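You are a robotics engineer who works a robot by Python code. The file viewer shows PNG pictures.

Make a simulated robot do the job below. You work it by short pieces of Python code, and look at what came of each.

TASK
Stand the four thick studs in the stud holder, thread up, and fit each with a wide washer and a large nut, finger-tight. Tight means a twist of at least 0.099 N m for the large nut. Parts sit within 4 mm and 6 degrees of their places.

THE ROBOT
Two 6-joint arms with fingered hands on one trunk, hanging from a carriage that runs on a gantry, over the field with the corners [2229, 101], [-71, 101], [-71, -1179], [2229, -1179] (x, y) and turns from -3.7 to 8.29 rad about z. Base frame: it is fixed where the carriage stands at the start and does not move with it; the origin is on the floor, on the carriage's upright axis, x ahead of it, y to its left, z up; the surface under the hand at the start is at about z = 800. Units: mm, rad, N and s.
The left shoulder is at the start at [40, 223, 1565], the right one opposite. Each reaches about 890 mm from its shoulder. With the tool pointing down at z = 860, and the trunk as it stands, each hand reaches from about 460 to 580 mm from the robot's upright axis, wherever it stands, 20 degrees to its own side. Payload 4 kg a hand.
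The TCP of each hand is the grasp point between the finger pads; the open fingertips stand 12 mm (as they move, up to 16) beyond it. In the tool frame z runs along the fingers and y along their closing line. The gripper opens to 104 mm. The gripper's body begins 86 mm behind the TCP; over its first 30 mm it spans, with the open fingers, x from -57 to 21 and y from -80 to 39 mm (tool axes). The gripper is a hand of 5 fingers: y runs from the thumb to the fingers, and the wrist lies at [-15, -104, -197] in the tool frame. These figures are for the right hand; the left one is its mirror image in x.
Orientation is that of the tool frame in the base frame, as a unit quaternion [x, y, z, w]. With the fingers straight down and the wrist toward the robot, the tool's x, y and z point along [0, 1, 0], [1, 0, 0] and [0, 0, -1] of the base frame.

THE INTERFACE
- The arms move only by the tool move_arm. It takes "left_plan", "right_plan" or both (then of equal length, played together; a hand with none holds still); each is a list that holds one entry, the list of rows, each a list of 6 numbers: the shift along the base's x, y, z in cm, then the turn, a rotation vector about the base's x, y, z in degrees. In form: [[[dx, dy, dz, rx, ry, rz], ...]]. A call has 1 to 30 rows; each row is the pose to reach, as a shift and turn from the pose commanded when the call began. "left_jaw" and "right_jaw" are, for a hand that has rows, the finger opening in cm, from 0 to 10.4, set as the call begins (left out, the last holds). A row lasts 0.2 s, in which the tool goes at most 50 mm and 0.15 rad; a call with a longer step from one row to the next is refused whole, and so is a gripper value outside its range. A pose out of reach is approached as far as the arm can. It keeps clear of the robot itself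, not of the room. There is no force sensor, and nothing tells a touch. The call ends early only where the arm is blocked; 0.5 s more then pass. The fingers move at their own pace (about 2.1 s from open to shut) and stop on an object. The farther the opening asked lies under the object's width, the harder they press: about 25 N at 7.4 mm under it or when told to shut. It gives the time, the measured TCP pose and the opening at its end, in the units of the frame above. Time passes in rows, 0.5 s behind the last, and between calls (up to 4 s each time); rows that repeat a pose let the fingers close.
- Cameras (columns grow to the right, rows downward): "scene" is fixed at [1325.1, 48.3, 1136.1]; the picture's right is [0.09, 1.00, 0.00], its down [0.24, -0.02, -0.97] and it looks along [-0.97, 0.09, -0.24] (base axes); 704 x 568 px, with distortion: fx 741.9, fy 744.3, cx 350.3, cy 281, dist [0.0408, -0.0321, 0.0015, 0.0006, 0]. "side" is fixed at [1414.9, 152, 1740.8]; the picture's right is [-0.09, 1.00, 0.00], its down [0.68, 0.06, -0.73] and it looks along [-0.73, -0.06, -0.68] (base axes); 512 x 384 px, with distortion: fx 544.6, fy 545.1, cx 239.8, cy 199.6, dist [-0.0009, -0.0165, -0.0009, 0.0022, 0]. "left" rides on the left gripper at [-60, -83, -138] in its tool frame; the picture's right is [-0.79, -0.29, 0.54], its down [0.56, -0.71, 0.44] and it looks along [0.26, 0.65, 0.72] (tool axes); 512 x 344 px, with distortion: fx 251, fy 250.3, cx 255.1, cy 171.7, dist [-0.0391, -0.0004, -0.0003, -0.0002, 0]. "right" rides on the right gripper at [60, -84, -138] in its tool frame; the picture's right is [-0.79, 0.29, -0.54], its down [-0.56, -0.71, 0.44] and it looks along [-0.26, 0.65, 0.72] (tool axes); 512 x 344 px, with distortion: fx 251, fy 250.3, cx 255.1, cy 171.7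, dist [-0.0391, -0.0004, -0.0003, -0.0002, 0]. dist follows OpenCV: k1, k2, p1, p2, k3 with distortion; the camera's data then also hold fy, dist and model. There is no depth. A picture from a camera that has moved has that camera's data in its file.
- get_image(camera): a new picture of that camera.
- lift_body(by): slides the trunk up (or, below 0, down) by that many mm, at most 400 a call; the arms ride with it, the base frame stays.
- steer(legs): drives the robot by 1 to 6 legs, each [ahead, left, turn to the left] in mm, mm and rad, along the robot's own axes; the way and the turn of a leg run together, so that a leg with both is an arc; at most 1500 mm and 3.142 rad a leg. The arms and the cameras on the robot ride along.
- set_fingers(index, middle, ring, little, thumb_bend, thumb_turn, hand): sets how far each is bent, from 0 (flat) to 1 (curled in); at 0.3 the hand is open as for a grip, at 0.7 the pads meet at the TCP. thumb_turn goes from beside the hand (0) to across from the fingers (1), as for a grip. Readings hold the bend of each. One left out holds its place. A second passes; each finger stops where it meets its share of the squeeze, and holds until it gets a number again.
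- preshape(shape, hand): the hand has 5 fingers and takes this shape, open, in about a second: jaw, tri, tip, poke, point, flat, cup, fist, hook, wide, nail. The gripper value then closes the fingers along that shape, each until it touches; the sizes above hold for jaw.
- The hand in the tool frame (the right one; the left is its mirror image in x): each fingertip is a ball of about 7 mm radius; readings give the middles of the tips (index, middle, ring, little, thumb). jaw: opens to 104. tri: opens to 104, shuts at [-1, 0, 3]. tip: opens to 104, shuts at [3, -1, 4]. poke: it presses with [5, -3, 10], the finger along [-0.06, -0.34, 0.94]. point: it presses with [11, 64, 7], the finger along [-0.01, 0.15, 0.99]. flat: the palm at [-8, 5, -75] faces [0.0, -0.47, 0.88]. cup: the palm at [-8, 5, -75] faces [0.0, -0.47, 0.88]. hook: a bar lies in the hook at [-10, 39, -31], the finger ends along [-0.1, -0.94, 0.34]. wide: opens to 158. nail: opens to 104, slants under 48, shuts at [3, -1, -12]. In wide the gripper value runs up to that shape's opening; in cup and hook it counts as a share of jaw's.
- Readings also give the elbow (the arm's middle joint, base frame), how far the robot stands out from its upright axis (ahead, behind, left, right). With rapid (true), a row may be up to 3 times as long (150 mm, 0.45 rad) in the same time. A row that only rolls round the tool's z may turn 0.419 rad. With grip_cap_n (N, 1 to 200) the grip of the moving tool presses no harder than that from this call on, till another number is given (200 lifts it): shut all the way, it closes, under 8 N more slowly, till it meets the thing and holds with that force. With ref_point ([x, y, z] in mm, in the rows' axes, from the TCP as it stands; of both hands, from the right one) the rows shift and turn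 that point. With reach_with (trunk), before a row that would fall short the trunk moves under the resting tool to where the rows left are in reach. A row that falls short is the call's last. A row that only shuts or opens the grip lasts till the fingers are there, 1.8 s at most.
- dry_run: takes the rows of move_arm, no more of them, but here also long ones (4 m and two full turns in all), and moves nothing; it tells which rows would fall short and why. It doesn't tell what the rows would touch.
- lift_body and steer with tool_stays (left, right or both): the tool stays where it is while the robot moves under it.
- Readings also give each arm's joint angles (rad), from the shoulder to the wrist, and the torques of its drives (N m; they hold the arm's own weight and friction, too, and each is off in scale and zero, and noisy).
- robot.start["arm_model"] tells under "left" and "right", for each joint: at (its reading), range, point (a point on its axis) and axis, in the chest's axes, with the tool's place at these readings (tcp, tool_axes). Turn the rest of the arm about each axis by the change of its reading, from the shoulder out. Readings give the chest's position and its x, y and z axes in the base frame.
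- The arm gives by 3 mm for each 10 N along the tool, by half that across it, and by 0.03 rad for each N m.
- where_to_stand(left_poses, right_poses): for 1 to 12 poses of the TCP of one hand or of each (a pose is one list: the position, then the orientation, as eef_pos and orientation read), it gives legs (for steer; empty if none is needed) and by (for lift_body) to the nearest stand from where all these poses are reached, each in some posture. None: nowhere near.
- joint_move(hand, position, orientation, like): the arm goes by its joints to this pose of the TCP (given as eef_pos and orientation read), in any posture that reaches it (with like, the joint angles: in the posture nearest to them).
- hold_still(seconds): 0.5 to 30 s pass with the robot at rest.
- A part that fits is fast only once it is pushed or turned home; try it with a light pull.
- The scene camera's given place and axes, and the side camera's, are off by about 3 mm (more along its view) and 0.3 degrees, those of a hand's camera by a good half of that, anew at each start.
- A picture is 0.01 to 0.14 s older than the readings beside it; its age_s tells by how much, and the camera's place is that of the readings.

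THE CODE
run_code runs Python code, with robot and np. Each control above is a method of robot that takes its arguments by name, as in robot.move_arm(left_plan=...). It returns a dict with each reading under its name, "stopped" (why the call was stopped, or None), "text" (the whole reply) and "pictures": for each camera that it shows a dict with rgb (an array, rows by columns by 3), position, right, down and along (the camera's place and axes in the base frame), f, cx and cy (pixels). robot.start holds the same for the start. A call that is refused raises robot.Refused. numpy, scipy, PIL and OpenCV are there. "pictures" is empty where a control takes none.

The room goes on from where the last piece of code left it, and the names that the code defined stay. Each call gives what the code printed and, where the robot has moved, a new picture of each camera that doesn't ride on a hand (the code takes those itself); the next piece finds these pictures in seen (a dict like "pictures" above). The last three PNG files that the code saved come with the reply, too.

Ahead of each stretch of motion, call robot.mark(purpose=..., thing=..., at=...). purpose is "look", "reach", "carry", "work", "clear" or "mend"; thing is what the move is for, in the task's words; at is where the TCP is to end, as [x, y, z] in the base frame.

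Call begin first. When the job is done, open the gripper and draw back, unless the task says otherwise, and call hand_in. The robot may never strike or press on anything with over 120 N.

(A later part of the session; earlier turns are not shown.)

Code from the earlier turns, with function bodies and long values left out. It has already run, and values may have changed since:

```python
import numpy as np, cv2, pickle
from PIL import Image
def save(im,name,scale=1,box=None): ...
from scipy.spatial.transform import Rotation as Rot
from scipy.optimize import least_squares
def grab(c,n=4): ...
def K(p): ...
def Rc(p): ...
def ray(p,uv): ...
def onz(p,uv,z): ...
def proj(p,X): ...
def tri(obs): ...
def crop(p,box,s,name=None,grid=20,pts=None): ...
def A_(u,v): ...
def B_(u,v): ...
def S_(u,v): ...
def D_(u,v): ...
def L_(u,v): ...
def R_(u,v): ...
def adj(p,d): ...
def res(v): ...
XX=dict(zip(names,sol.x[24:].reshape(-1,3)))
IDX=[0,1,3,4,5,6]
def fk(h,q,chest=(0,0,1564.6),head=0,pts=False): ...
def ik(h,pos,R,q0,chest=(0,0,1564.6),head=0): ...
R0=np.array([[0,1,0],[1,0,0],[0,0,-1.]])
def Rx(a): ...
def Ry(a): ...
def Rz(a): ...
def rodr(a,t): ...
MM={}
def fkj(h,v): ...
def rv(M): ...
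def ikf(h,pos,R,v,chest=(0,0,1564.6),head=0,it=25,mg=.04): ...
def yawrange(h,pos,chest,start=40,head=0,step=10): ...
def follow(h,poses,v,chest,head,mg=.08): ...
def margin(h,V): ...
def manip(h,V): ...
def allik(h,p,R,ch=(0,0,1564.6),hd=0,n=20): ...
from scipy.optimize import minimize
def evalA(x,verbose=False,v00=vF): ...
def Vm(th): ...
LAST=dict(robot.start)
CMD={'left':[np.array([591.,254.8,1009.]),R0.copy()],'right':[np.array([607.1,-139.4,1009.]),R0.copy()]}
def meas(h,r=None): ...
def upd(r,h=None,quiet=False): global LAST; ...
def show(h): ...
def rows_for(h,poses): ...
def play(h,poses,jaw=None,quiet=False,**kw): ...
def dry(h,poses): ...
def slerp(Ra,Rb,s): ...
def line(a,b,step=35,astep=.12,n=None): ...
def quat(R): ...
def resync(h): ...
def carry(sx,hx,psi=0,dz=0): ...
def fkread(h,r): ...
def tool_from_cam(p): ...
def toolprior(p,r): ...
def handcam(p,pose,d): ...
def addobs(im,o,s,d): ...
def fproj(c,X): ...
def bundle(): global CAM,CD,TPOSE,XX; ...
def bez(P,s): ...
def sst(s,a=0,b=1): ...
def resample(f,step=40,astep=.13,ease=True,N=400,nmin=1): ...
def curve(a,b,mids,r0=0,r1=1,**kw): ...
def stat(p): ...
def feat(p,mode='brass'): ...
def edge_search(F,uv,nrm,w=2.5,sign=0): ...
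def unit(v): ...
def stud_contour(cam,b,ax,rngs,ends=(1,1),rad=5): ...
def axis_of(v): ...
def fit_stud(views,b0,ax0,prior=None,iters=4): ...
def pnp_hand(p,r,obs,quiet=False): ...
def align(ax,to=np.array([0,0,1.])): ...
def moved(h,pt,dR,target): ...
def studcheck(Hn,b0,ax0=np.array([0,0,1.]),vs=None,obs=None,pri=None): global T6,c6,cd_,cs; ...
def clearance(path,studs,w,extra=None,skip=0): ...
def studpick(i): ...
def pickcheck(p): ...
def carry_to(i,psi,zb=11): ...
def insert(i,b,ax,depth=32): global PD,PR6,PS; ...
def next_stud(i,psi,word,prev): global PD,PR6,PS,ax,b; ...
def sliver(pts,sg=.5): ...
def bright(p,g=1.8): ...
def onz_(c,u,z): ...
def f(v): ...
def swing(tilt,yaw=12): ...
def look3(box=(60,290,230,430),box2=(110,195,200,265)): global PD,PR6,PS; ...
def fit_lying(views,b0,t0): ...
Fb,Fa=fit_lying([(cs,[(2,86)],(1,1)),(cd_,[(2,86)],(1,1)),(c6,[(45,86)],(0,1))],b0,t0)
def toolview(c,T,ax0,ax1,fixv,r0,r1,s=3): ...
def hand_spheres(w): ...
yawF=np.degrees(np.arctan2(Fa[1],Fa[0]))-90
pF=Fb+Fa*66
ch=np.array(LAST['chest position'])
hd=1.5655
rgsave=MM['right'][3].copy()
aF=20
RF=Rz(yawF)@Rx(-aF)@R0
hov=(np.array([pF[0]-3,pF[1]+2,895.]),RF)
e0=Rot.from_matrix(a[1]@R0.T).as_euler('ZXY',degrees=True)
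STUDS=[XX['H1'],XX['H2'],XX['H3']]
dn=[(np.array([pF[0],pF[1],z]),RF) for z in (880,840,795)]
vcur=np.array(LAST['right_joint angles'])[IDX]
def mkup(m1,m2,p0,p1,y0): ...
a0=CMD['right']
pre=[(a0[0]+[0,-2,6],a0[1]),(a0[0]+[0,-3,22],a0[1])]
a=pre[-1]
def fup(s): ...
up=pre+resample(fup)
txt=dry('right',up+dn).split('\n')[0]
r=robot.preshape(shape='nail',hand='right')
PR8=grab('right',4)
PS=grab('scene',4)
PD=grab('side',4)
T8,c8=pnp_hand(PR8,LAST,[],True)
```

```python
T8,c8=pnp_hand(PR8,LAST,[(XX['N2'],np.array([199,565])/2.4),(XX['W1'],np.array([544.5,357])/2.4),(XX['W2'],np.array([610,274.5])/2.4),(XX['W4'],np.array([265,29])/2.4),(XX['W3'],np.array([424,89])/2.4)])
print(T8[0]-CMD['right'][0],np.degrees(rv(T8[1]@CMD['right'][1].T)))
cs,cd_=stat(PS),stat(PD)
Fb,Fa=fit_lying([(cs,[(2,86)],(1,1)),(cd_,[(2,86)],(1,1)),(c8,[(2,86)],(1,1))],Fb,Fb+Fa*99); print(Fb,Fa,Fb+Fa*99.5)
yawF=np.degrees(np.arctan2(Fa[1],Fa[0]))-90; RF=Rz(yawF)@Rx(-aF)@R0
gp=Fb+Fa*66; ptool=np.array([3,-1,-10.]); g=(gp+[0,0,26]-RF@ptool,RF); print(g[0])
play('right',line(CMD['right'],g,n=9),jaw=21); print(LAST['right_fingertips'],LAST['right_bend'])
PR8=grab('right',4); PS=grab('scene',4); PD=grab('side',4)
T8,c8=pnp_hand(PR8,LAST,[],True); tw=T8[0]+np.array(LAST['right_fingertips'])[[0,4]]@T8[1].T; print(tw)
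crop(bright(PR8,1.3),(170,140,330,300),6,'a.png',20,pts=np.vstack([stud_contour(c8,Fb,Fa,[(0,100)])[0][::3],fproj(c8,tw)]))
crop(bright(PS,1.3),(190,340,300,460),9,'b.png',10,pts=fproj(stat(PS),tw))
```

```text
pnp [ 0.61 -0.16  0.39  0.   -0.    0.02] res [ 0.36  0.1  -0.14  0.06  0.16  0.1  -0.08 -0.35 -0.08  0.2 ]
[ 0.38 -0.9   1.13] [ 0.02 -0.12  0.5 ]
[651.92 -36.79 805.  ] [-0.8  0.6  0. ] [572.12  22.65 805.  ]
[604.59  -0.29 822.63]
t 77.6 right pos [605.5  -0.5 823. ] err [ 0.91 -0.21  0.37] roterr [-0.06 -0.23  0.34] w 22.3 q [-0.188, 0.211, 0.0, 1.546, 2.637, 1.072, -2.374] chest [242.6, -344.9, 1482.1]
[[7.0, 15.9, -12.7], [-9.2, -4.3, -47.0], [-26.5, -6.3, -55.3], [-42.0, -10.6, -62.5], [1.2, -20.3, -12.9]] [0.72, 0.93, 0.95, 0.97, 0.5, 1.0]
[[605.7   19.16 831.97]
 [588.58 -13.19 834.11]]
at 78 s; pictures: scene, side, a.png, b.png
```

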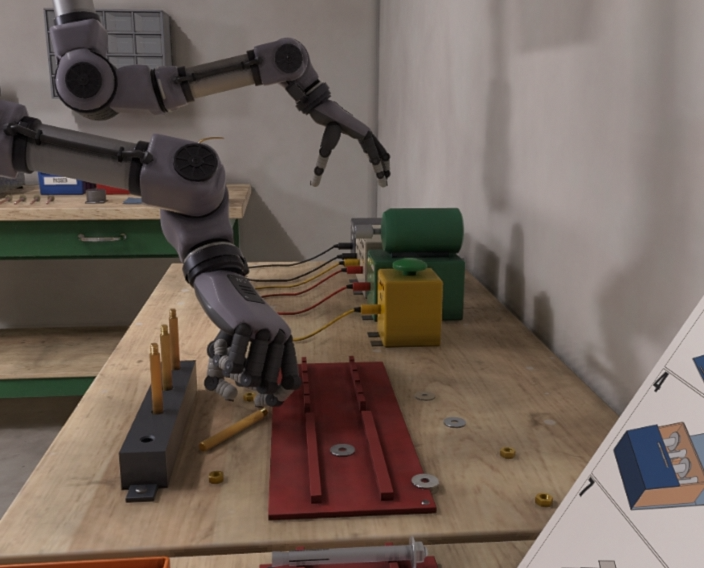

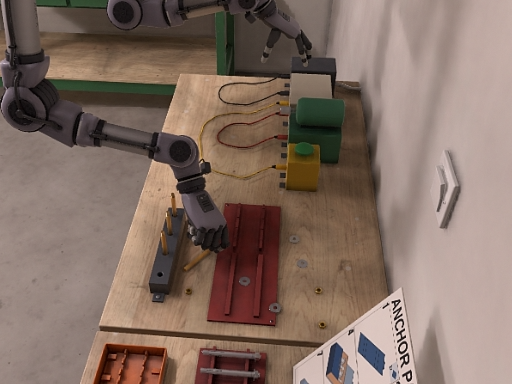

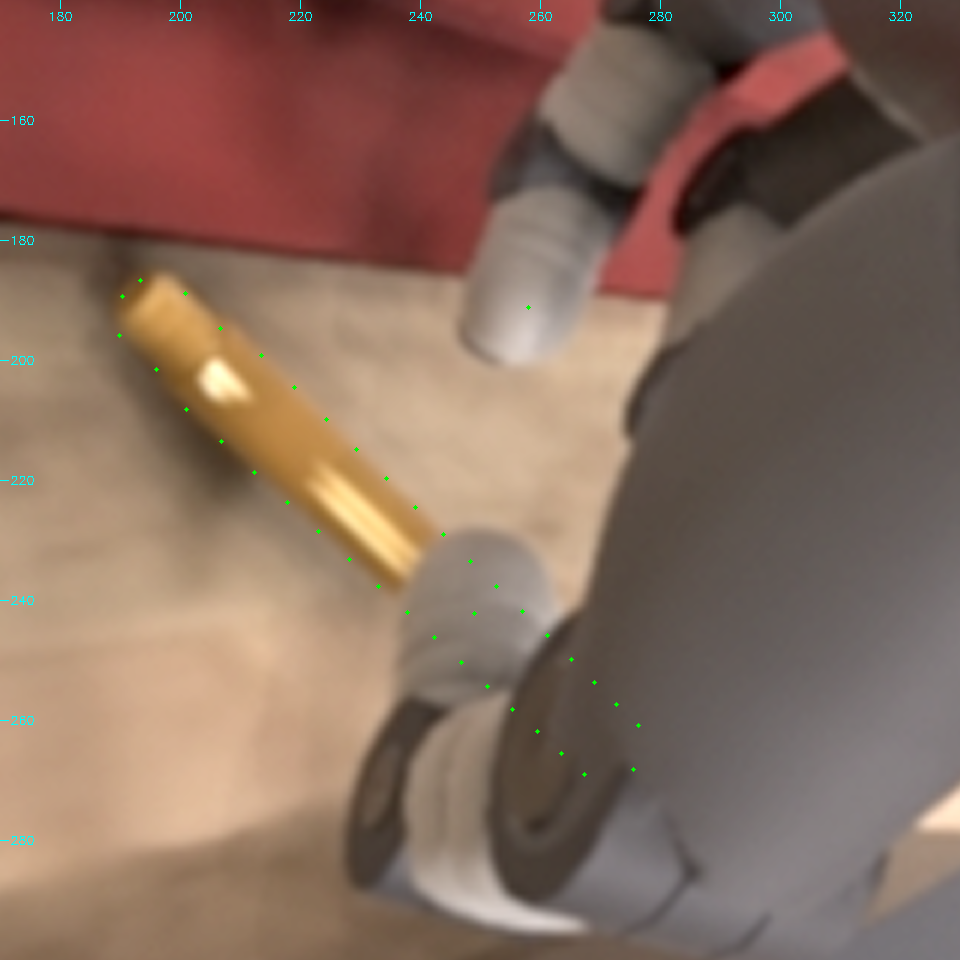

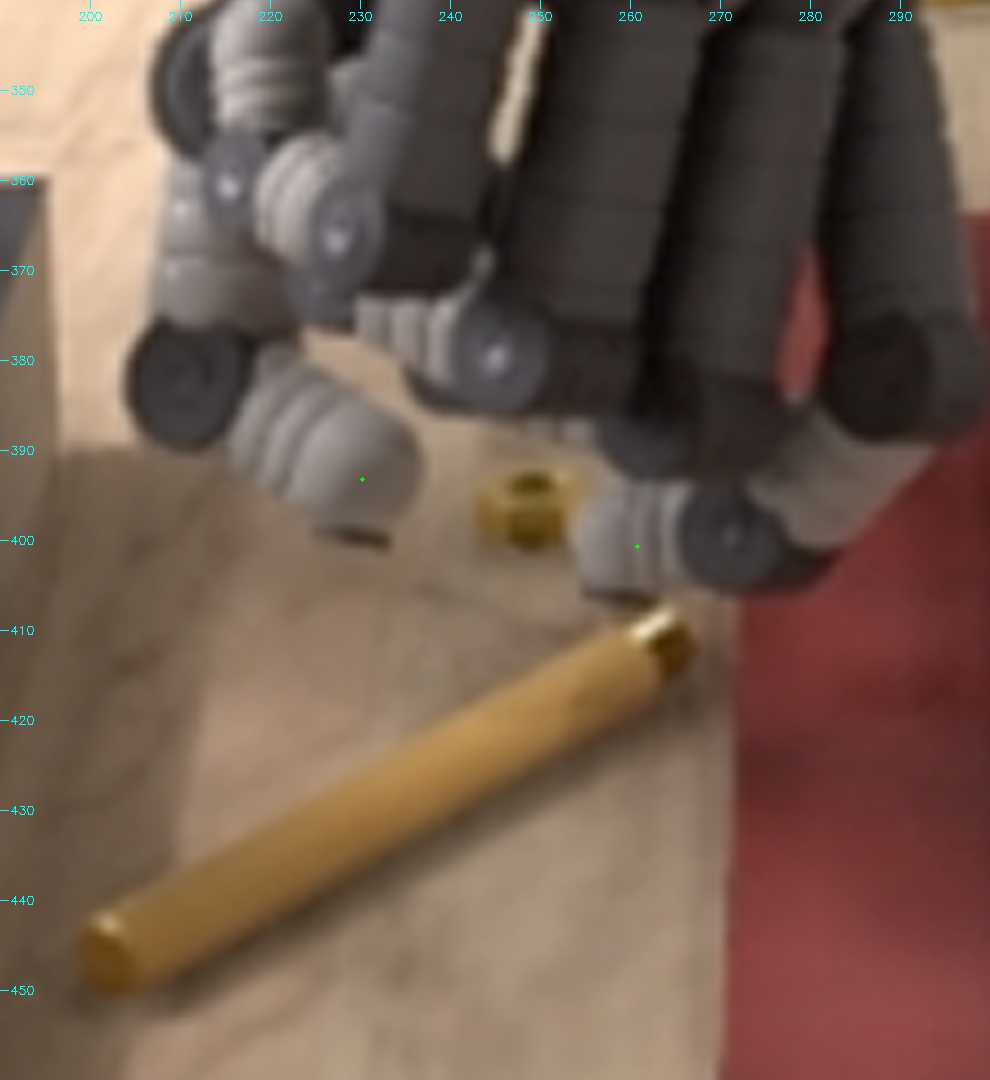

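```python
print(T8[0]-CMD['right'][0],np.degrees(rv(T8[1]@CMD['right'][1].T)))
def pinchframe(h,dist):
    sk=6/dist*(1 if h=='right' else -1); y=np.array([sk,np.sqrt(1-sk*sk),0]); z=np.array([0,0,1.]); return np.array([np.cross(y,z),y,z])  # rows: pinch axes in tool frame
PF=pinchframe('right',22.5); ptool=np.array([3.2,-1.5,-12.4])
for aF in (6,10,14):
    RF=Rz(yawF)@Rx(-aF)@R0@PF; gp=Fb+Fa*63; g=(np.array([gp[0],gp[1],807.])-RF@ptool,RF)
    Rh=Rz(-10)@Rx(90-aF)@R0@PF; ph=XX['H4']+[0,0,9+63]-Rh@ptool
    def fc(s):
        p=bez([g[0],g[0]+[0,0,60],g[0]+[-10,40,110],ph+[-20,70,45],ph+[0,0,25],ph],s)
        return p,Rz(yawF+(-10-yawF)*sst(s,.12,.6))@Rx(-aF+90*sst(s,.25,.92))@R0@PF
    path=resample(fc,N=100)
    W=follow('right',[g]+path+[(ph-[0,0,40],Rh)],np.array(LAST['right_joint angles'])[IDX],ch,hd,0.0)
    ex=np.array([np.r_[ptool+PF[0]*s,5] for s in (-63,-40,-20,20,36)])
    print(aF,clearance([g],STUDS,30),len(path),None if W is None else (W[:,3].max(),W[:,1].min(),np.abs(W[:,4]).min()),clearance(path+[(ph-[0,0,40],Rh)],STUDS,12,ex))
    print([round(float((p+R@ex[0,:3])[2])) for p,R in path])
```

```text
[ 0.52  0.15 -0.18] [-0.07 -0.22  0.34]
6 [8] 21 None [16, 37, 37, 35, 31, 26, 22, 18, 15, 12, 10, 9, 9, 6, 2, 3, 10, 18, 21, 20, 20, 18]
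[831, 861, 877, 887, 894, 898, 901, 902, 902, 902, 900, 897, 894, 890, 886, 881, 877, 872, 865, 857, 846]
10 [13] 21 None [20, 39, 39, 35, 31, 27, 22, 18, 15, 12, 9, 8, 7, 10, 5, 5, 11, 19, 23, 21, 20, 17]
[836, 865, 881, 892, 898, 903, 905, 906, 907, 906, 904, 901, 897, 893, 889, 884, 879, 873, 866, 858, 846]
14 [18] 21 None [24, 41, 40, 36, 32, 27, 23, 19, 15, 12, 9, 6, 6, 8, 9, 8, 12, 20, 25, 23, 21, 17]
[840, 870, 886, 896, 902, 907, 909, 911, 911, 910, 908, 905, 901, 897, 892, 886, 881, 875, 868, 859, 847]
at 78 s; pictures: none, as the robot has not moved
```

```python
aF=14; RF=Rz(yawF)@Rx(-aF)@R0@PF; gp=Fb+Fa*63; g=(np.array([gp[0],gp[1],807.])-RF@ptool,RF)
ex=np.array([np.r_[ptool+PF[0]*s,5] for s in (-63,-50,-40,-30,-20,20,36)])
vcur=np.array(LAST['right_joint angles'])[IDX]
MM['right'][3][3]=[-4.5,4.5]
def mkc(x):
    psi=x[0]; Rh=Rz(psi)@Rx(90-aF)@R0@PF; ph=XX['H4']+[0,0,9+63]-Rh@ptool
    def fc(s):
        p=bez([g[0],g[0]+[0,0,50],x[1:4]*10,x[4:7]*10,ph+[0,0,25],ph],s)
        return p,Rz(yawF+(psi-yawF)*sst(s,.1,x[7]/20))@Rx(-aF+90*sst(s,x[8]/20,x[9]/20))@R0@PF
    return fc
def costc(x,verbose=False):
    if not(4<x[7]<=20 and 2<x[8]<x[9]-4 and x[9]<=19.5): return 1e5
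    fc=mkc(x); P=[fc(s) for s in np.linspace(0,1,22)]; P.append((P[-1][0]-[0,0,40],P[-1][1]))
    W=follow('right',P,vcur,ch,hd,0.0)
    if W is None: return 1e4
    cl=np.array(clearance(P,STUDS,12,ex)); L=sum(np.hypot(np.linalg.norm(b[0]-a[0])/40,np.linalg.norm(rv(b[1]@a[1].T))/.13) for a,b in zip(P[:-1],P[1:]))
    zb=np.array([(p+R@ex[0,:3])[2] for p,R in P[4:-4]])
    if verbose: print(cl,W[:,3],W[:,4],W[:,1],zb,L)
    return L+np.maximum(0,18-cl).sum()+100*np.maximum(0,W[:,3]-2.77).sum()+50*np.maximum(0,.5-np.abs(W[:,4])).sum()+np.maximum(0,850-zb).sum()
x0=np.array([-15,60,4,90,69,0,97,9,7,18.])
s=minimize(costc,x0,method='Nelder-Mead',options=dict(maxfev=700,initial_simplex=np.vstack([x0,x0+np.diag([8,3,3,3,3,3,3,3,2,-2])])))
xc=s.x; print(xc,s.fun); costc(xc,True)
MM['right'][3][:]=rgsave
```

```text
[ -5.15  53.23   9.97  77.47  70.9    8.13 111.13   9.05   2.    16.71] 20.69168974885241
[18 22 30 41 50 51 52 49 46 43 39 34 31 30 31 27 24 26 33 31 26 23 21] [2.55 2.56 2.56 2.57 2.6  2.64 2.7  2.75 2.77 2.77 2.76 2.74 2.68 2.58 2.45 2.31 2.17 2.06 1.99 1.93 1.86 1.82 1.62] [1.08 1.1  1.13 1.17 1.24 1.33 1.41 1.47 1.48 1.45 1.36 1.25 1.14 1.03 0.95 0.88 0.83 0.8  0.78 0.76 0.74 0.72 0.68] [0.18 0.18 0.18 0.17 0.17 0.19 0.21 0.23 0.25 0.27 0.31 0.36 0.39 0.42 0.43 0.42 0.4  0.38 0.37 0.35 0.32 0.31 0.24] [850.   855.2  861.06 867.69 874.95 882.55 890.05 896.91 902.52 906.22 907.37 905.44 900.17 891.76 880.88] 20.69168974885241
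at 78 s; pictures: none, as the robot has not moved
```

```python
offR=np.array([.5,-.2,.3])
gc=(g[0]-offR,Rz(-.35)@g[1])
P=line(CMD['right'],(gc[0]+[0,0,7],gc[1]),n=3)+[(gc[0]+[0,0,2],gc[1]),gc]
print(clearance(P,STUDS,30),dry('right',P).split('\n')[0])
tq0=np.array(LAST['right_joint torques'])
play('right',P); print(np.array(LAST['right_joint torques'])-tq0,LAST['right_fingertips'])
PR8=grab('right',3); PS=grab('scene',3)
T8,c8=pnp_hand(PR8,LAST,[],True); tw=T8[0]+np.array(LAST['right_fingertips'])[[0,4]]@T8[1].T; print(tw,gp)
crop(bright(PR8,1.3),(170,140,330,300),6,'a.png',20,pts=np.vstack([stud_contour(c8,Fb,Fa,[(0,100)])[0][::3],fproj(c8,tw)]))
crop(bright(PS,1.3),(190,360,300,460),9,'b.png',10,pts=fproj(stat(PS),tw))
```

```text
[29, 24, 20, 19, 18] every row is in reach
t 78.8 right pos [606.5  -1.5 796.7] err [0.13 0.79 1.19] roterr [ 0.13 -0.36  0.39] w 21.3 q [-0.145, 0.173, 0.0, 1.426, 2.538, 1.077, -2.03] chest [242.7, -344.7, 1482.2]
[-1.88 -0.87 -0.04 -0.96  0.03  0.27 -0.06] [[7.6, 16.3, -11.9], [-9.2, -4.3, -47.0], [-26.5, -6.3, -55.3], [-42.0, -10.6, -62.5], [1.0, -18.9, -13.1]]
[[612.42  16.54 807.96]
 [588.53 -10.17 808.24]] [601.4    0.84 805.  ]
at 79 s; pictures: scene, side, a.png, b.png
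```

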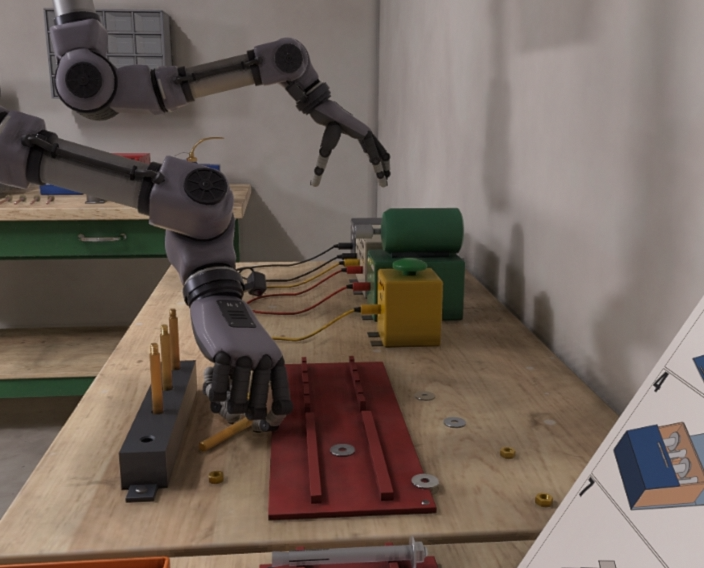

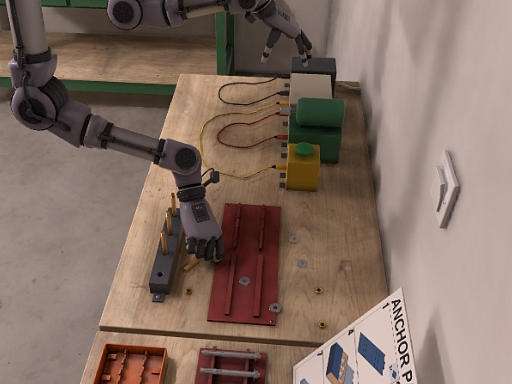

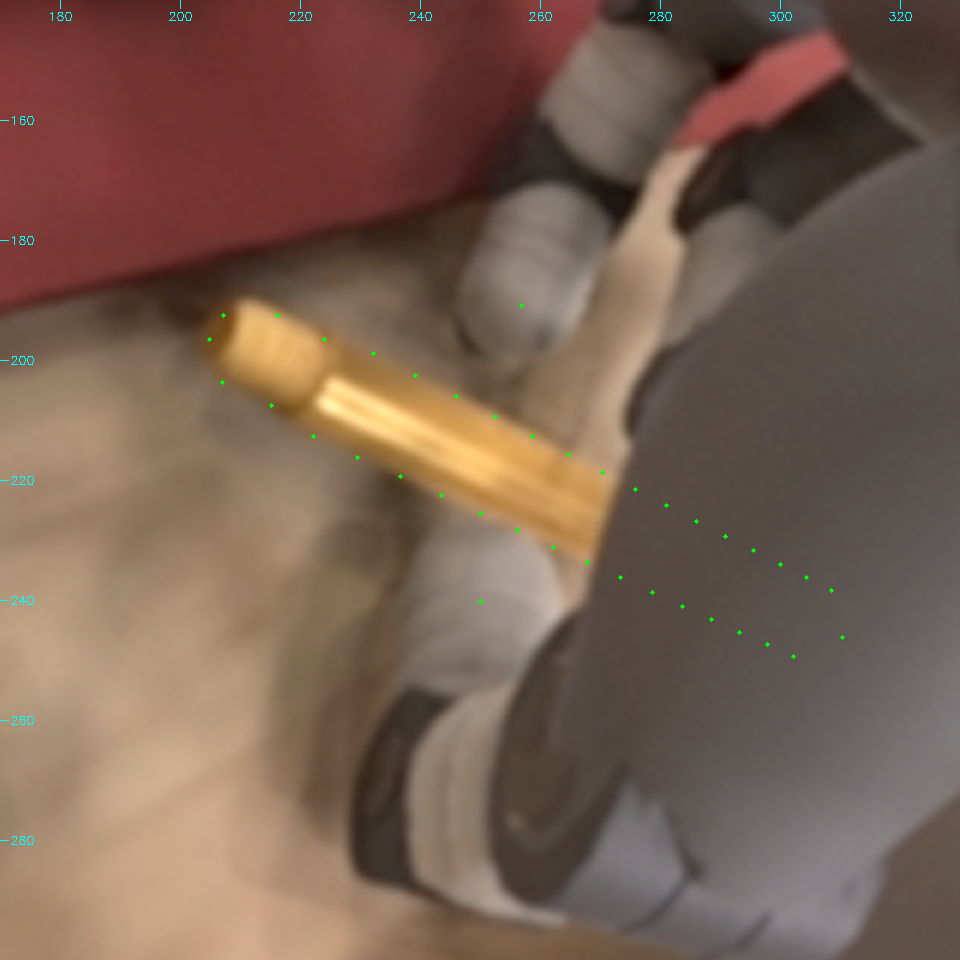

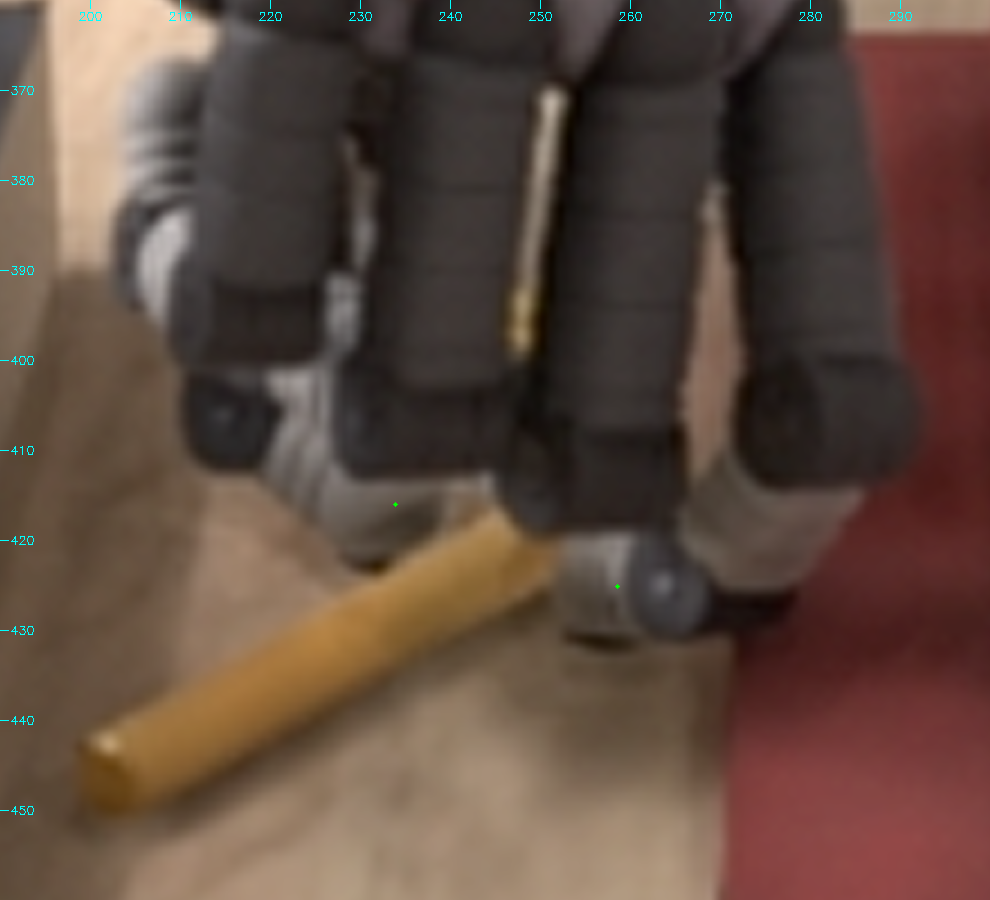

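```python
p,R=CMD['right']
play('right',[(p-[0,0,.5],R)]*4,jaw=0,grip_cap_n=5); print(LAST['right_fingertips'],LAST['right_bend'])
PR9=grab('right',2)
print(LAST['text'][-300:])
crop(bright(PR9,1.3),(170,140,330,300),6,'a.png',20)
```

```text
t 80.5 right pos [607.9  -1.9 796.3] err [1.53 0.39 1.29] roterr [-0.07 -0.24  0.41] w 7.1 q [-0.143, 0.173, 0.0, 1.419, 2.538, 1.073, -2.03] chest [242.7, -344.8, 1482.1]
[[7.4, 6.4, -13.1], [-9.9, -3.8, -52.8], [-26.4, -7.5, -60.8], [-41.4, -9.8, -67.1], [0.7, -13.3, -13.9]] [0.75, 0.97, 0.99, 1.0, 0.5, 1.0]
 a turn about the tool's z of: [1.571, -0.349]
trunk travel left (down, up): [-657.0, 143.0]
robot x, y, heading: [241.9, -349.3, 1.564]
stands out: [579.0, 94.0, 288.0, 401.0]
chest position: [242.7, -344.8, 1482.1]
chest axes: [[0.005, 1.0, 0.0001], [-1.0, 0.005, -0.0002], [-0.0002, -0.0001, 1.0]]
at 81 s; pictures: scene, side, a.png
```

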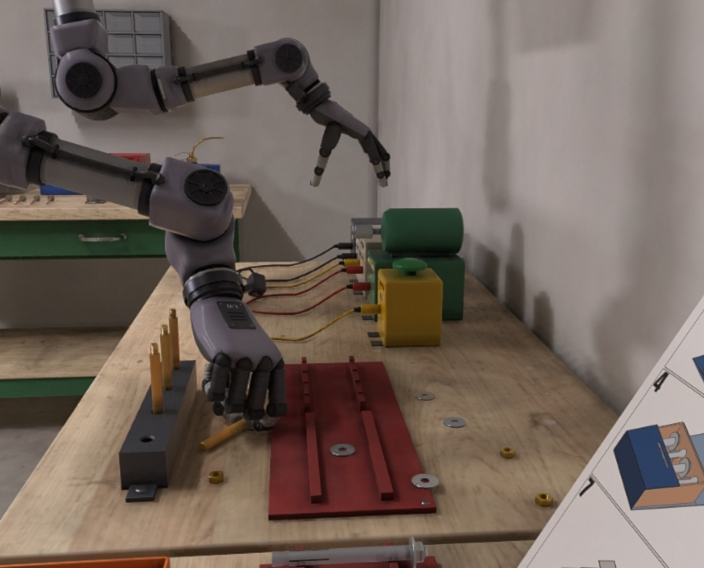

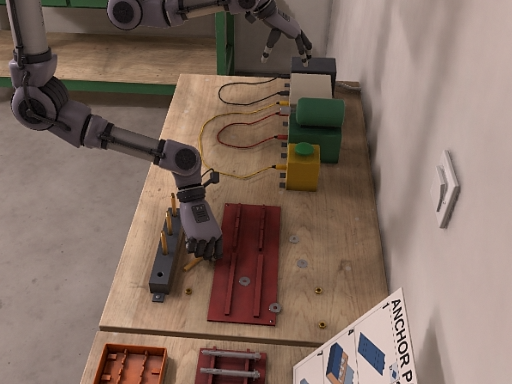

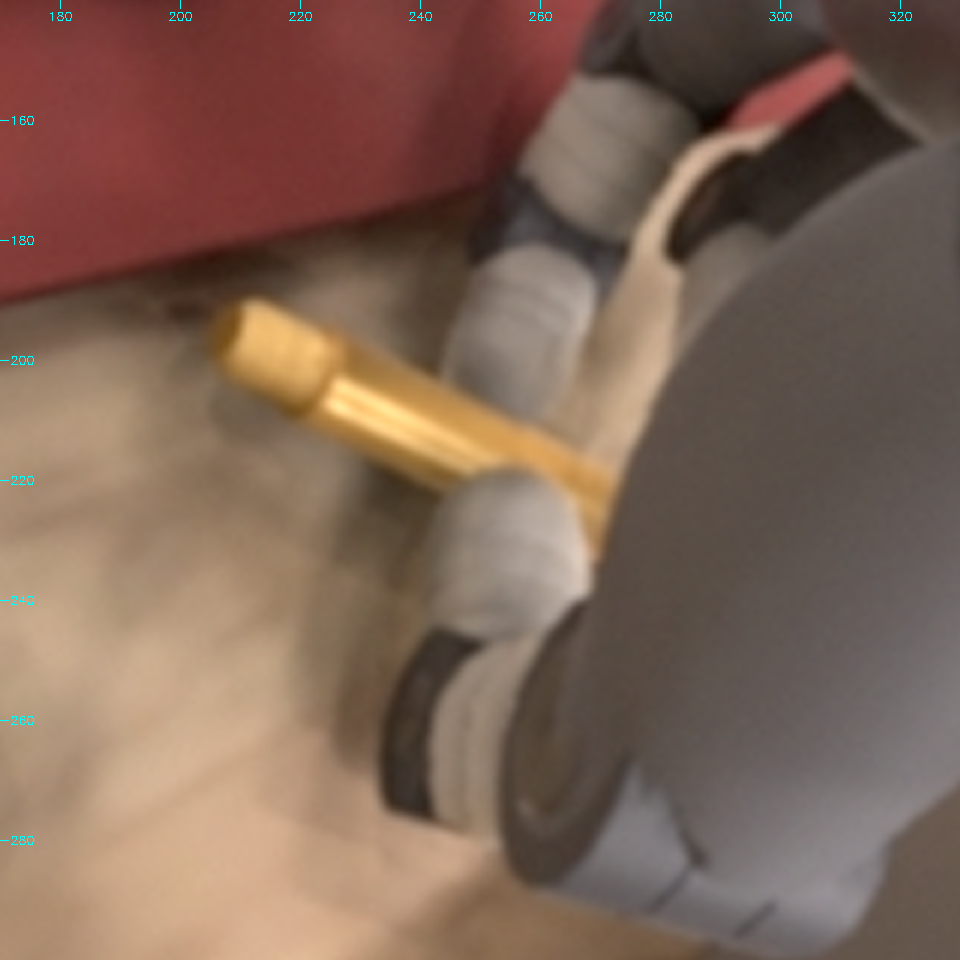

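```python
print(LAST['text'][-700:-250])
p,R=CMD['right']
play('right',[(p+[0,0,z],R) for z in (8,16)]); print(LAST['right_fingertips'])
PR9=grab('right',2); PS=grab('scene',2)
im1=crop(bright(PR9,1.3),(170,140,330,300),5,None,20)
im2=crop(bright(PS,1.3),(190,360,300,460),8,None,10)
Image.fromarray(np.hstack([im1,im2])).save('a.png')
```

```text
ht_gripper_width: 7.1
right_shape: nail
right_bend: [0.75, 0.97, 0.99, 1.0, 0.5, 1.0]
right_fingertips: [[7.4, 6.4, -13.1], [-9.9, -3.8, -52.8], [-26.4, -7.5, -60.8], [-41.4, -9.8, -67.1], [0.7, -13.3, -13.9]]
right_joint angles: [-0.143, 0.173, 0.0, 1.419, 2.538, 1.073, -2.03]
right_joint torques: [6.88, 3.29, -0.13, 7.86, 0.24, -0.02, 0.18]
right_elbow: [522.4, -326.3, 1143.8]
right joints allow a turn about the tool's z of: [1.571, -0.349]
tru
t 81.4 right pos [606.3  -4.4 811.2] err [-0.07 -2.11  0.19] roterr [-0.17 -0.19  0.39] w 4.9 q [-0.169, 0.185, 0.0, 1.496, 2.562, 1.119, -2.059] chest [242.6, -344.9, 1482.1]
[[6.7, 7.4, -11.5], [-10.0, -3.1, -55.5], [-26.4, -5.6, -62.7], [-41.2, -7.5, -66.9], [-0.3, -11.6, -13.1]]
at 81 s; pictures: scene, side, a.png
```

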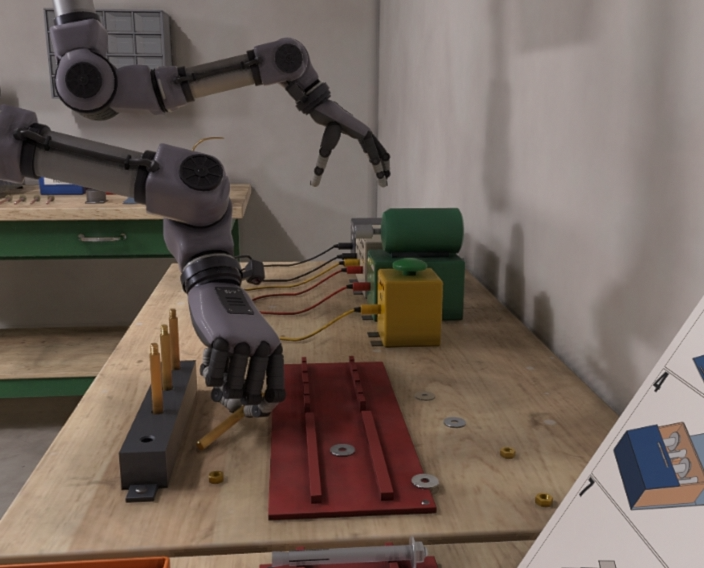

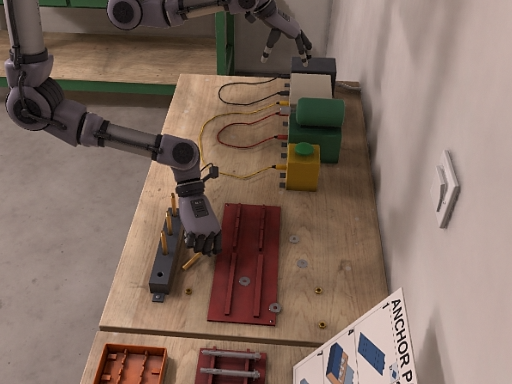

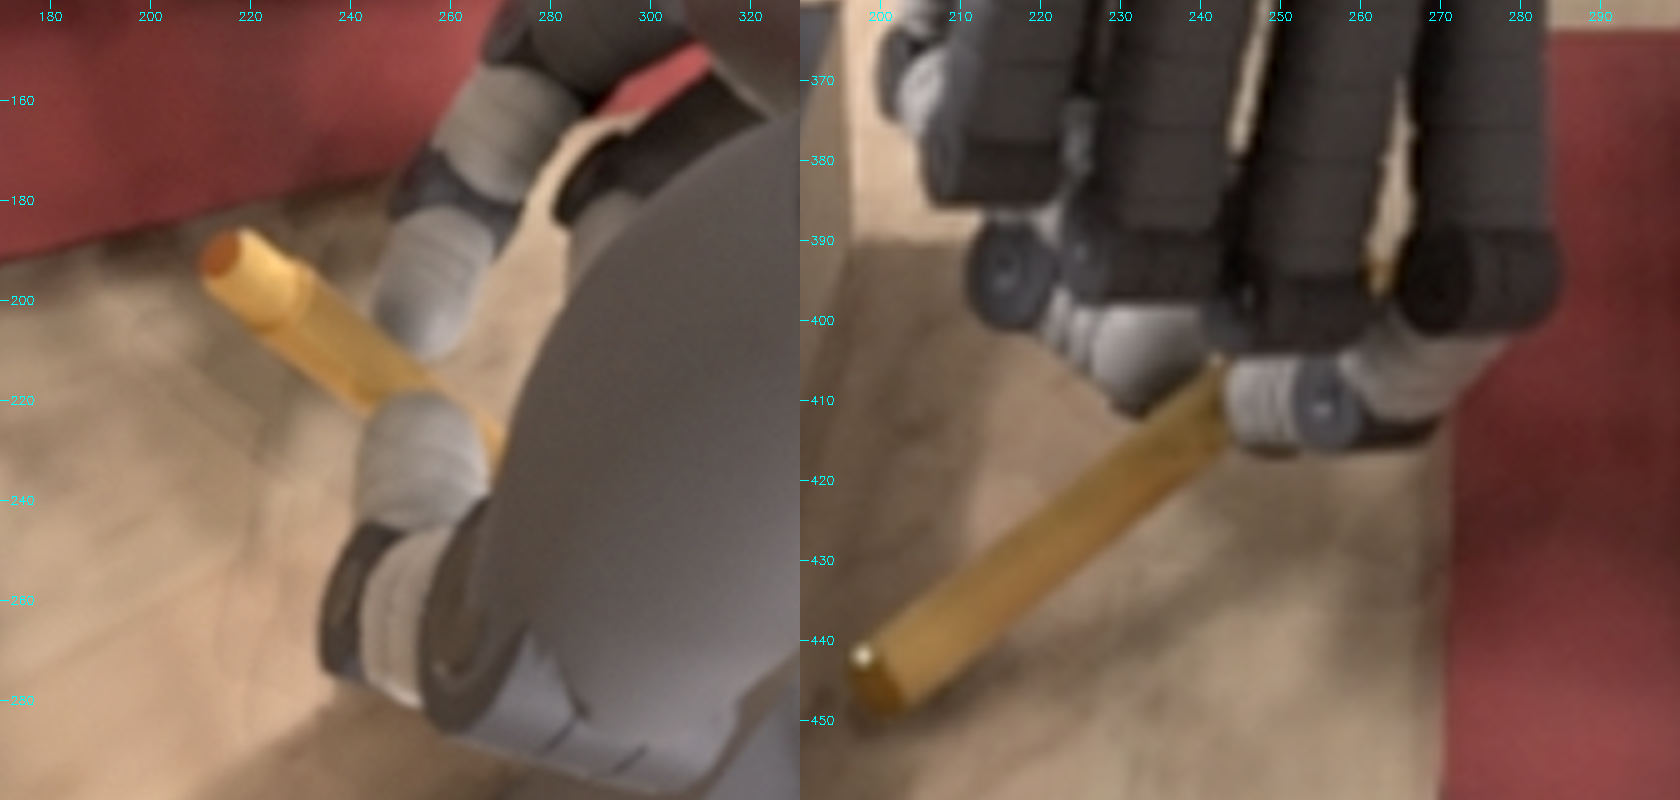

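```python
PR9=grab('right',4); PS=grab('scene',4); PD=grab('side',4); cs,cd_=stat(PS),stat(PD)
T9,c9=pnp_hand(PR9,LAST,[],True); tw=T9[0]+np.array(LAST['right_fingertips'])[[0,4]]@T9[1].T
b0=onz(cs,(190+(876-800)/8,360+680/8),805); ax0=unit(tw.mean(0)-[0,0,3]-b0); print(b0,ax0)
def fit_free(views,b0,ax0,iters=5):
    mk=lambda v:(v[:3],np.array([np.cos(v[4])*np.cos(v[3]),np.cos(v[4])*np.sin(v[3]),np.sin(v[4])]))
    v=np.r_[b0,np.arctan2(ax0[1],ax0[0]),np.arcsin(ax0[2])]
    for it in range(iters):
        T=[]
        for c,rg,en in views:
            u,n=stud_contour(c,*mk(v),rg,en); e,w=edge_search(feat(c,'brass'),u,n,3 if it<3 else 1.5,-1); T.append((e,n,np.clip(w/2,0,1)))
        s=least_squares(lambda v:np.concatenate([((stud_contour(c,*mk(v),rg,en)[0]-e)*n).sum(1)*w/.5 for (c,rg,en),(e,n,w) in zip(views,T)]),v,loss='soft_l1');v=s.x
    return mk(v)
b,ax=fit_free([(cs,[(2,46)],(1,0)),(cd_,[(2,25)],(1,0)),(c9,[(72,98)],(0,1))],b0,ax0)
print(b,ax,np.degrees(np.arcsin(ax[2])),tw)
pa=unit(tw[0]-tw[1]); n_=unit(np.cross(pa,ax)); n_*=np.sign(n_[2])
for t in tw: print('along',(t-b)@ax,'across',(t-b)@np.cross(n_,ax),'above',(t-b)@n_)
ims=[crop(bright(c,1.3),bx,s,None,0,pts=np.vstack([stud_contour(c,b,ax,[(0,100)])[0][::3],fproj(c,tw)])) for c,bx,s in ((cs,(190,380,280,460),9),(c9,(190,170,300,260),8))]
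Image.fromarray(np.hstack(ims)).save('a.png')
```

```text
[646.81 -39.75 805.  ] [-0.74  0.63  0.23]
[651.33 -38.32 806.24] [-0.79  0.59  0.18] 10.14102683466712 [[606.1    8.07 821.19]
 [595.07  -8.87 823.16]]
along 65.6408925817126 across -9.6054846419756 above 4.495000190863589
along 64.69308493959373 across 10.683962385322655 above 4.495000190863589
at 81 s; pictures: a.png
```

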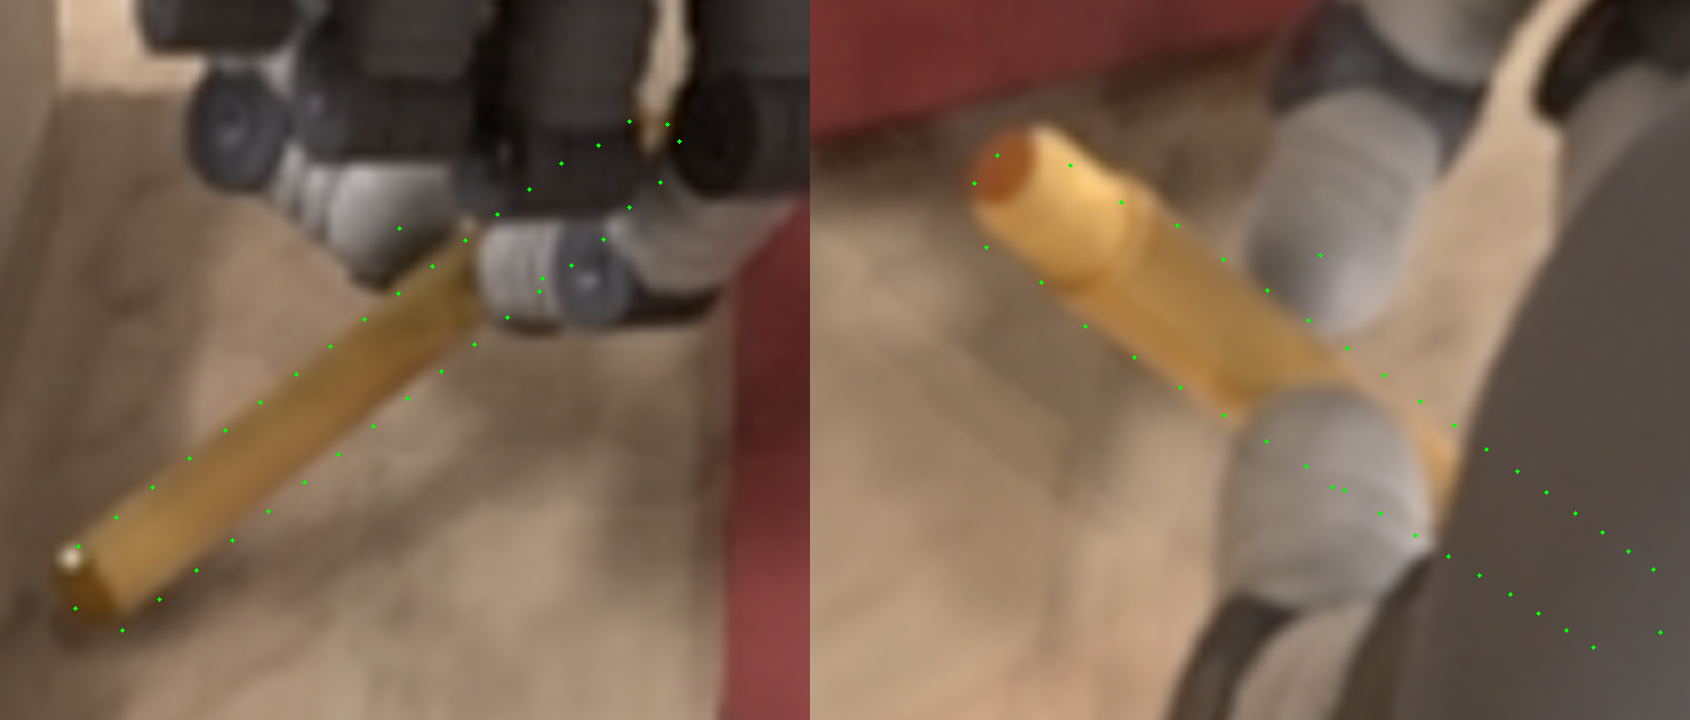

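```python
r=robot.hold_still(seconds=3); upd(r,'right'); print(LAST['right_fingertips'])
PRa=grab('right',4); PSa=grab('scene',4)
Image.fromarray(np.vstack([np.hstack([crop(bright(p,1.3),(190,170,300,260),6,None,10) for p in (PR9,PRa)]),np.hstack([crop(bright(p,1.3),(190,380,300,460),6,None,10) for p in (PS,PSa)])])).save('a.png')
```

```text
t 84.4 right pos [606.2  -4.  811.1] err [-0.17 -1.71  0.09] roterr [-0.17 -0.19  0.39] w 4.9 q [-0.168, 0.185, 0.0, 1.494, 2.562, 1.117, -2.059] chest [242.5, -344.8, 1482.1]
[[6.7, 7.4, -11.5], [-10.1, -3.1, -53.9], [-26.4, -5.6, -62.7], [-41.2, -7.5, -66.9], [0.2, -13.4, -13.6]]
at 84 s; pictures: scene, side, a.png
```

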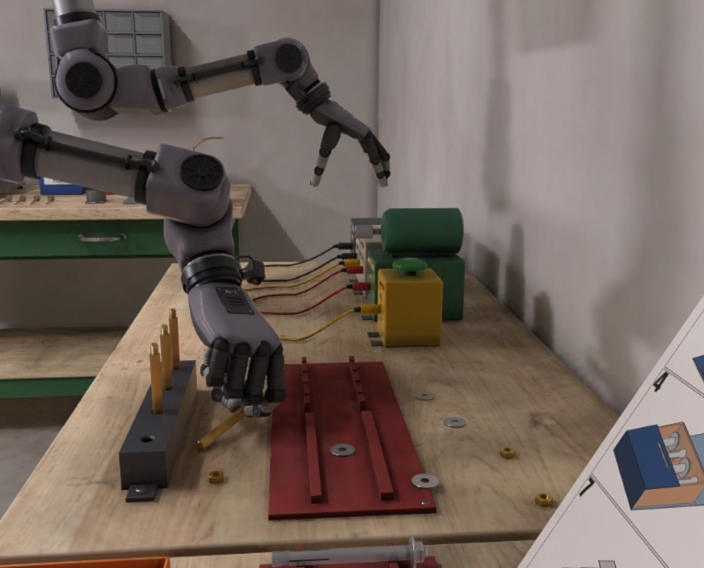

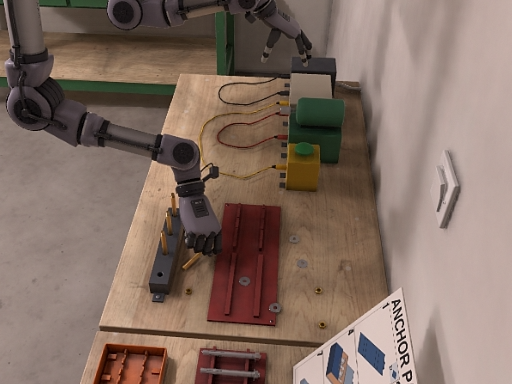

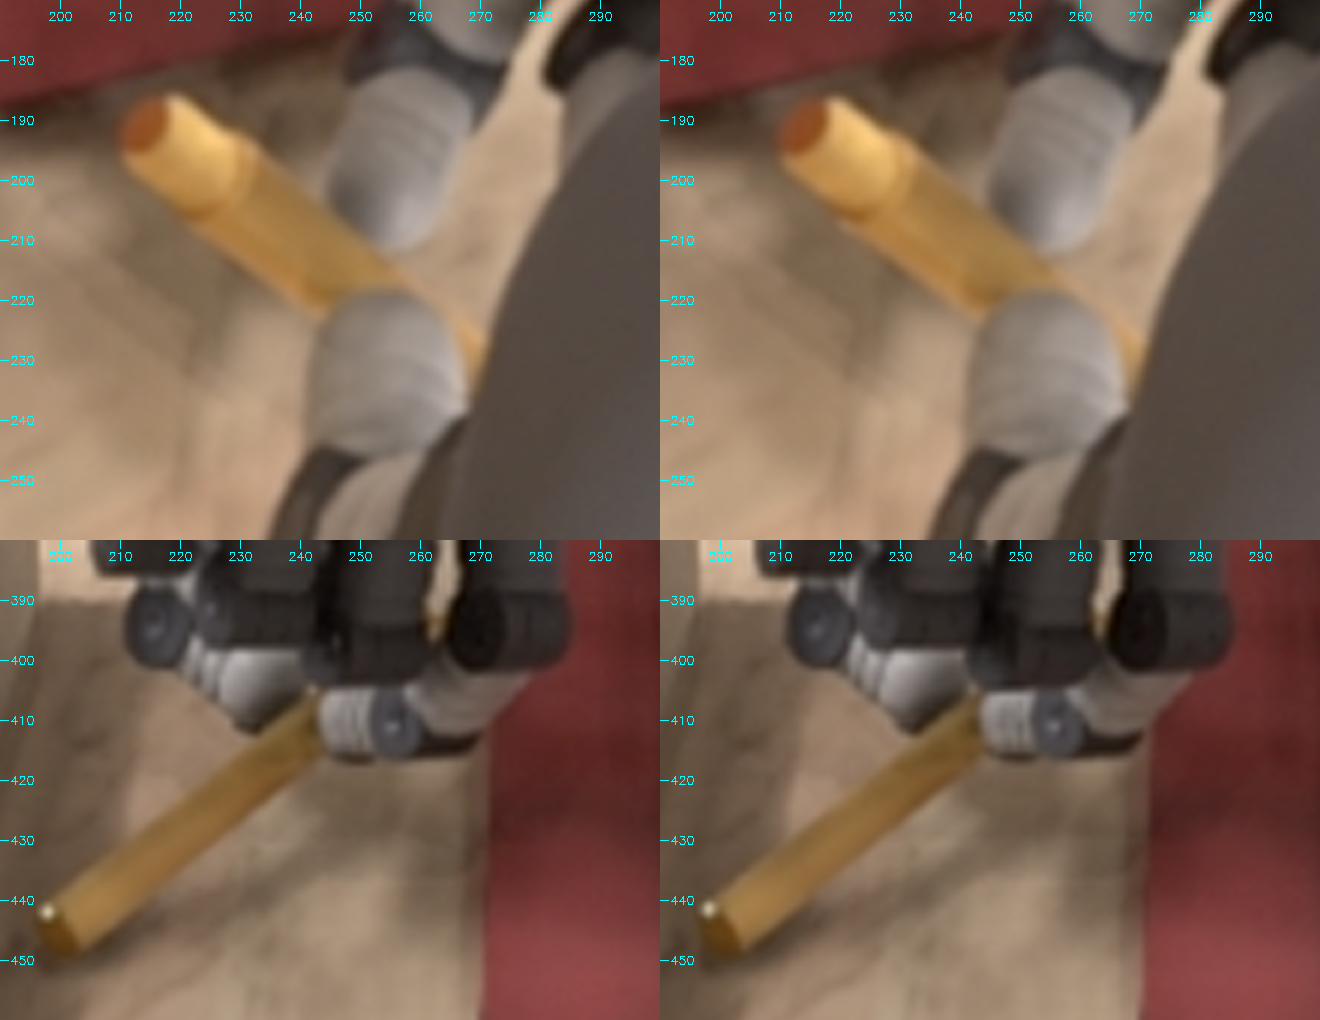

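```python
def boxdist(X,lo,hi): return np.linalg.norm(np.maximum(np.maximum(lo-X,X-hi),0),axis=-1)
BOXES=[(np.array([489,-100,800.]),np.array([719,-60,836.5])),(np.array([429,30,800.]),np.array([777,169,806.])),(np.array([440,64,800.]),np.array([765,131,819.]))]
def nail_spheres():
    S=hand_spheres(12); S=S[[i for i in range(len(S)) if i not in (0,1,2,3,4,5,6,21,22,23)]]
    return np.vstack([S,[(7,9,-12,7),(8,27,-13,9),(10,42,-38,11),(0,-12,-13,7),(0,-32,-22,10),(0,-38,-52,12),(0,-32,-72,16),(-10,30,-33,10),(-10,6,-35,9),(-10,-3,-54,8)]])
NS=nail_spheres()
def clear2(p,R,S,studs,top=906):
    X=p+S[:,:3]@R.T
    m=min((np.linalg.norm(np.c_[X[:,:2]-s[:2],np.maximum(X[:,2]-top,0)],axis=1)-S[:,3]-5).min() for s in studs)
    return min(m,min((boxdist(X,*bx)-S[:,3]).min() for bx in BOXES))
pc,Rcur=CMD['right']; pinch0=pc+Rcur@ptool
yaw0=yawF-.35; th0=11.; Lp=65.
def pose_from(pinch,yw,ph_): 
    R=Rz(yw)@Rx(ph_)@R0@PF; return pinch-R@ptool,R
base_0=pinch0-Rz(yaw0)@np.array([0,np.cos(np.radians(th0)),np.sin(np.radians(th0))])*Lp; print(base_0,pinch0)
def mks(x):
    psi,rho,bx,by,b2x,b2y,b2z,ye,te,sl=x; H=XX['H4']+[0,0,11]
    def f(s,full=False):
        th=th0+(90-th0)*sst(s,-.12,te/20)-(90-th0)*sst(0,-.12,te/20)*(1-sst(s,0,te/20)); yw=yaw0+(psi-yaw0)*sst(s,0,ye/20)
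        d=Rz(yw)@np.array([0,np.cos(np.radians(th)),np.sin(np.radians(th))])
        B=bez([base_0,np.array([bx*10,by*10,0]),np.array([b2x*10,b2y*10,0]),H,H],s)
        zt=base_0[2]-5+5*np.cos(np.radians(th)); u=np.clip((s-sl/20)/(1-sl/20),0,1)
        B[2]=bez([[zt],[zt+5],[b2z*10],[H[2]+18],[H[2]]],u)[0]
        P=pose_from(B+d*Lp,yw,th-(th0+aF+(rho-th0-aF)*sst(s,0,.6)))
        return (P,B,th) if full else P
    return f
def costs(x,verbose=False):
    if not(4<x[7]<=20 and 6<x[8]<=17 and 3<x[9]<14 and 24<=x[1]<=60): return 1e5
    f=mks(x); Q=[f(s,True) for s in np.linspace(0,1,25)]; P=[q[0] for q in Q]; P.append((P[-1][0]-[0,0,41],P[-1][1]))
    W=follow('right',P,vcur,ch,hd,0.0)
    if W is None: return 1e4
    cl=np.array([clear2(p,R,NS,STUDS) for p,R in P]); B=np.array([q[1] for q in Q]); th=np.array([q[2] for q in Q])
    cb=np.min([boxdist(B,*bx) for bx in BOXES]+[np.linalg.norm(B-XX['N1'],axis=1)-12],axis=0)[:-1]
    L=sum(np.hypot(np.linalg.norm(b[0]-a[0])/40,np.linalg.norm(rv(b[1]@a[1].T))/.13) for a,b in zip(P[:-1],P[1:]))
    free=np.where(B[:,2]>base_0[2]+2,x[1]*0+90-th,0).max()
    if verbose: print(cl.round(),cb.round(),W[:,3],W[:,4],th.round(),B.round().T,L,free,sep='\n')
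    return L+np.maximum(0,13-cl[3:]).sum()+np.maximum(0,13-cb).sum()+100*np.maximum(0,W[:,3]-2.78).sum()+50*np.maximum(0,.45-np.abs(W[:,4])).sum()+.15*x[1]+.25*free
MM['right'][3][3]=[-4.5,4.5]; vcur=np.array(LAST['right_joint angles'])[IDX]
bestx=None
for x0 in ([-10,35,62,0,66,2,87,9,13,8],[-20,45,58,2,62,4,88,7,14,9]):
    x0=np.array(x0,float)
    s=minimize(costs,x0,method='Nelder-Mead',options=dict(maxfev=600,initial_simplex=np.vstack([x0,x0+np.diag([8,8,3,3,3,3,3,3,2,-2])])))
    print(s.x,s.fun)
    if bestx is None or s.fun<bestx[1]: bestx=(s.x,s.fun)
xs=bestx[0]; costs(xs,True)
MM['right'][3][:]=rgsave
```

```text
[651.85 -37.35 809.8 ] [600.92   1.08 822.2 ]
[ 2.88 31.17 46.47  4.02 77.94  9.3  93.09  7.14 11.09  3.15] 31.90989170955134
[ -4.15  45.96  48.32 -10.68  52.24  20.17  96.31  12.03  13.3    7.45] 28.020550376701213
[10. 17. 17. 19. 25. 30. 30. 29. 27. 23. 19. 15. 14. 18. 23. 24. 16. 15. 20. 25. 31. 33. 25. 21. 19. 13.]
[23. 15. 13. 16. 23. 32. 42. 38. 29. 21. 15. 18. 29. 43. 56. 69. 75. 70. 63. 54. 44. 35. 26. 17.]
[2.57 2.58 2.59 2.62 2.64 2.66 2.68 2.69 2.68 2.66 2.64 2.63 2.61 2.61 2.62 2.64 2.68 2.72 2.75 2.77 2.78 2.78 2.77 2.76 2.74 2.66]
[1.12 1.12 1.12 1.13 1.14 1.15 1.16 1.16 1.15 1.15 1.15 1.16 1.18 1.2  1.2  1.2  1.21 1.22 1.21 1.19 1.17 1.13 1.09 1.06 1.04 0.93]
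[11. 15. 19. 25. 31. 37. 44. 50. 57. 64. 70. 75. 80. 84. 87. 89. 90. 90. 90. 90. 90. 90. 90. 90. 90.]
[[652. 626. 604. 586. 572. 562. 556. 552. 552. 554. 559. 565. 574. 585. 596. 609. 622. 635. 648. 660. 671. 680. 687. 692. 694.]
 [-37. -45. -47. -44. -37. -28. -18.  -8.   1.  10.  16.  20.  22.  20.  17.  10.   1. -10. -22. -35. -48. -60. -70. -77. -80.]
 [810. 810. 810. 809. 809. 809. 808. 808. 808. 807. 812. 822. 834. 848. 861. 872. 880. 885. 887. 884. 879. 871. 862. 854. 847.]]
17.45117780161071
14.690365286522137
at 84 s; pictures: none, as the robot has not moved
```

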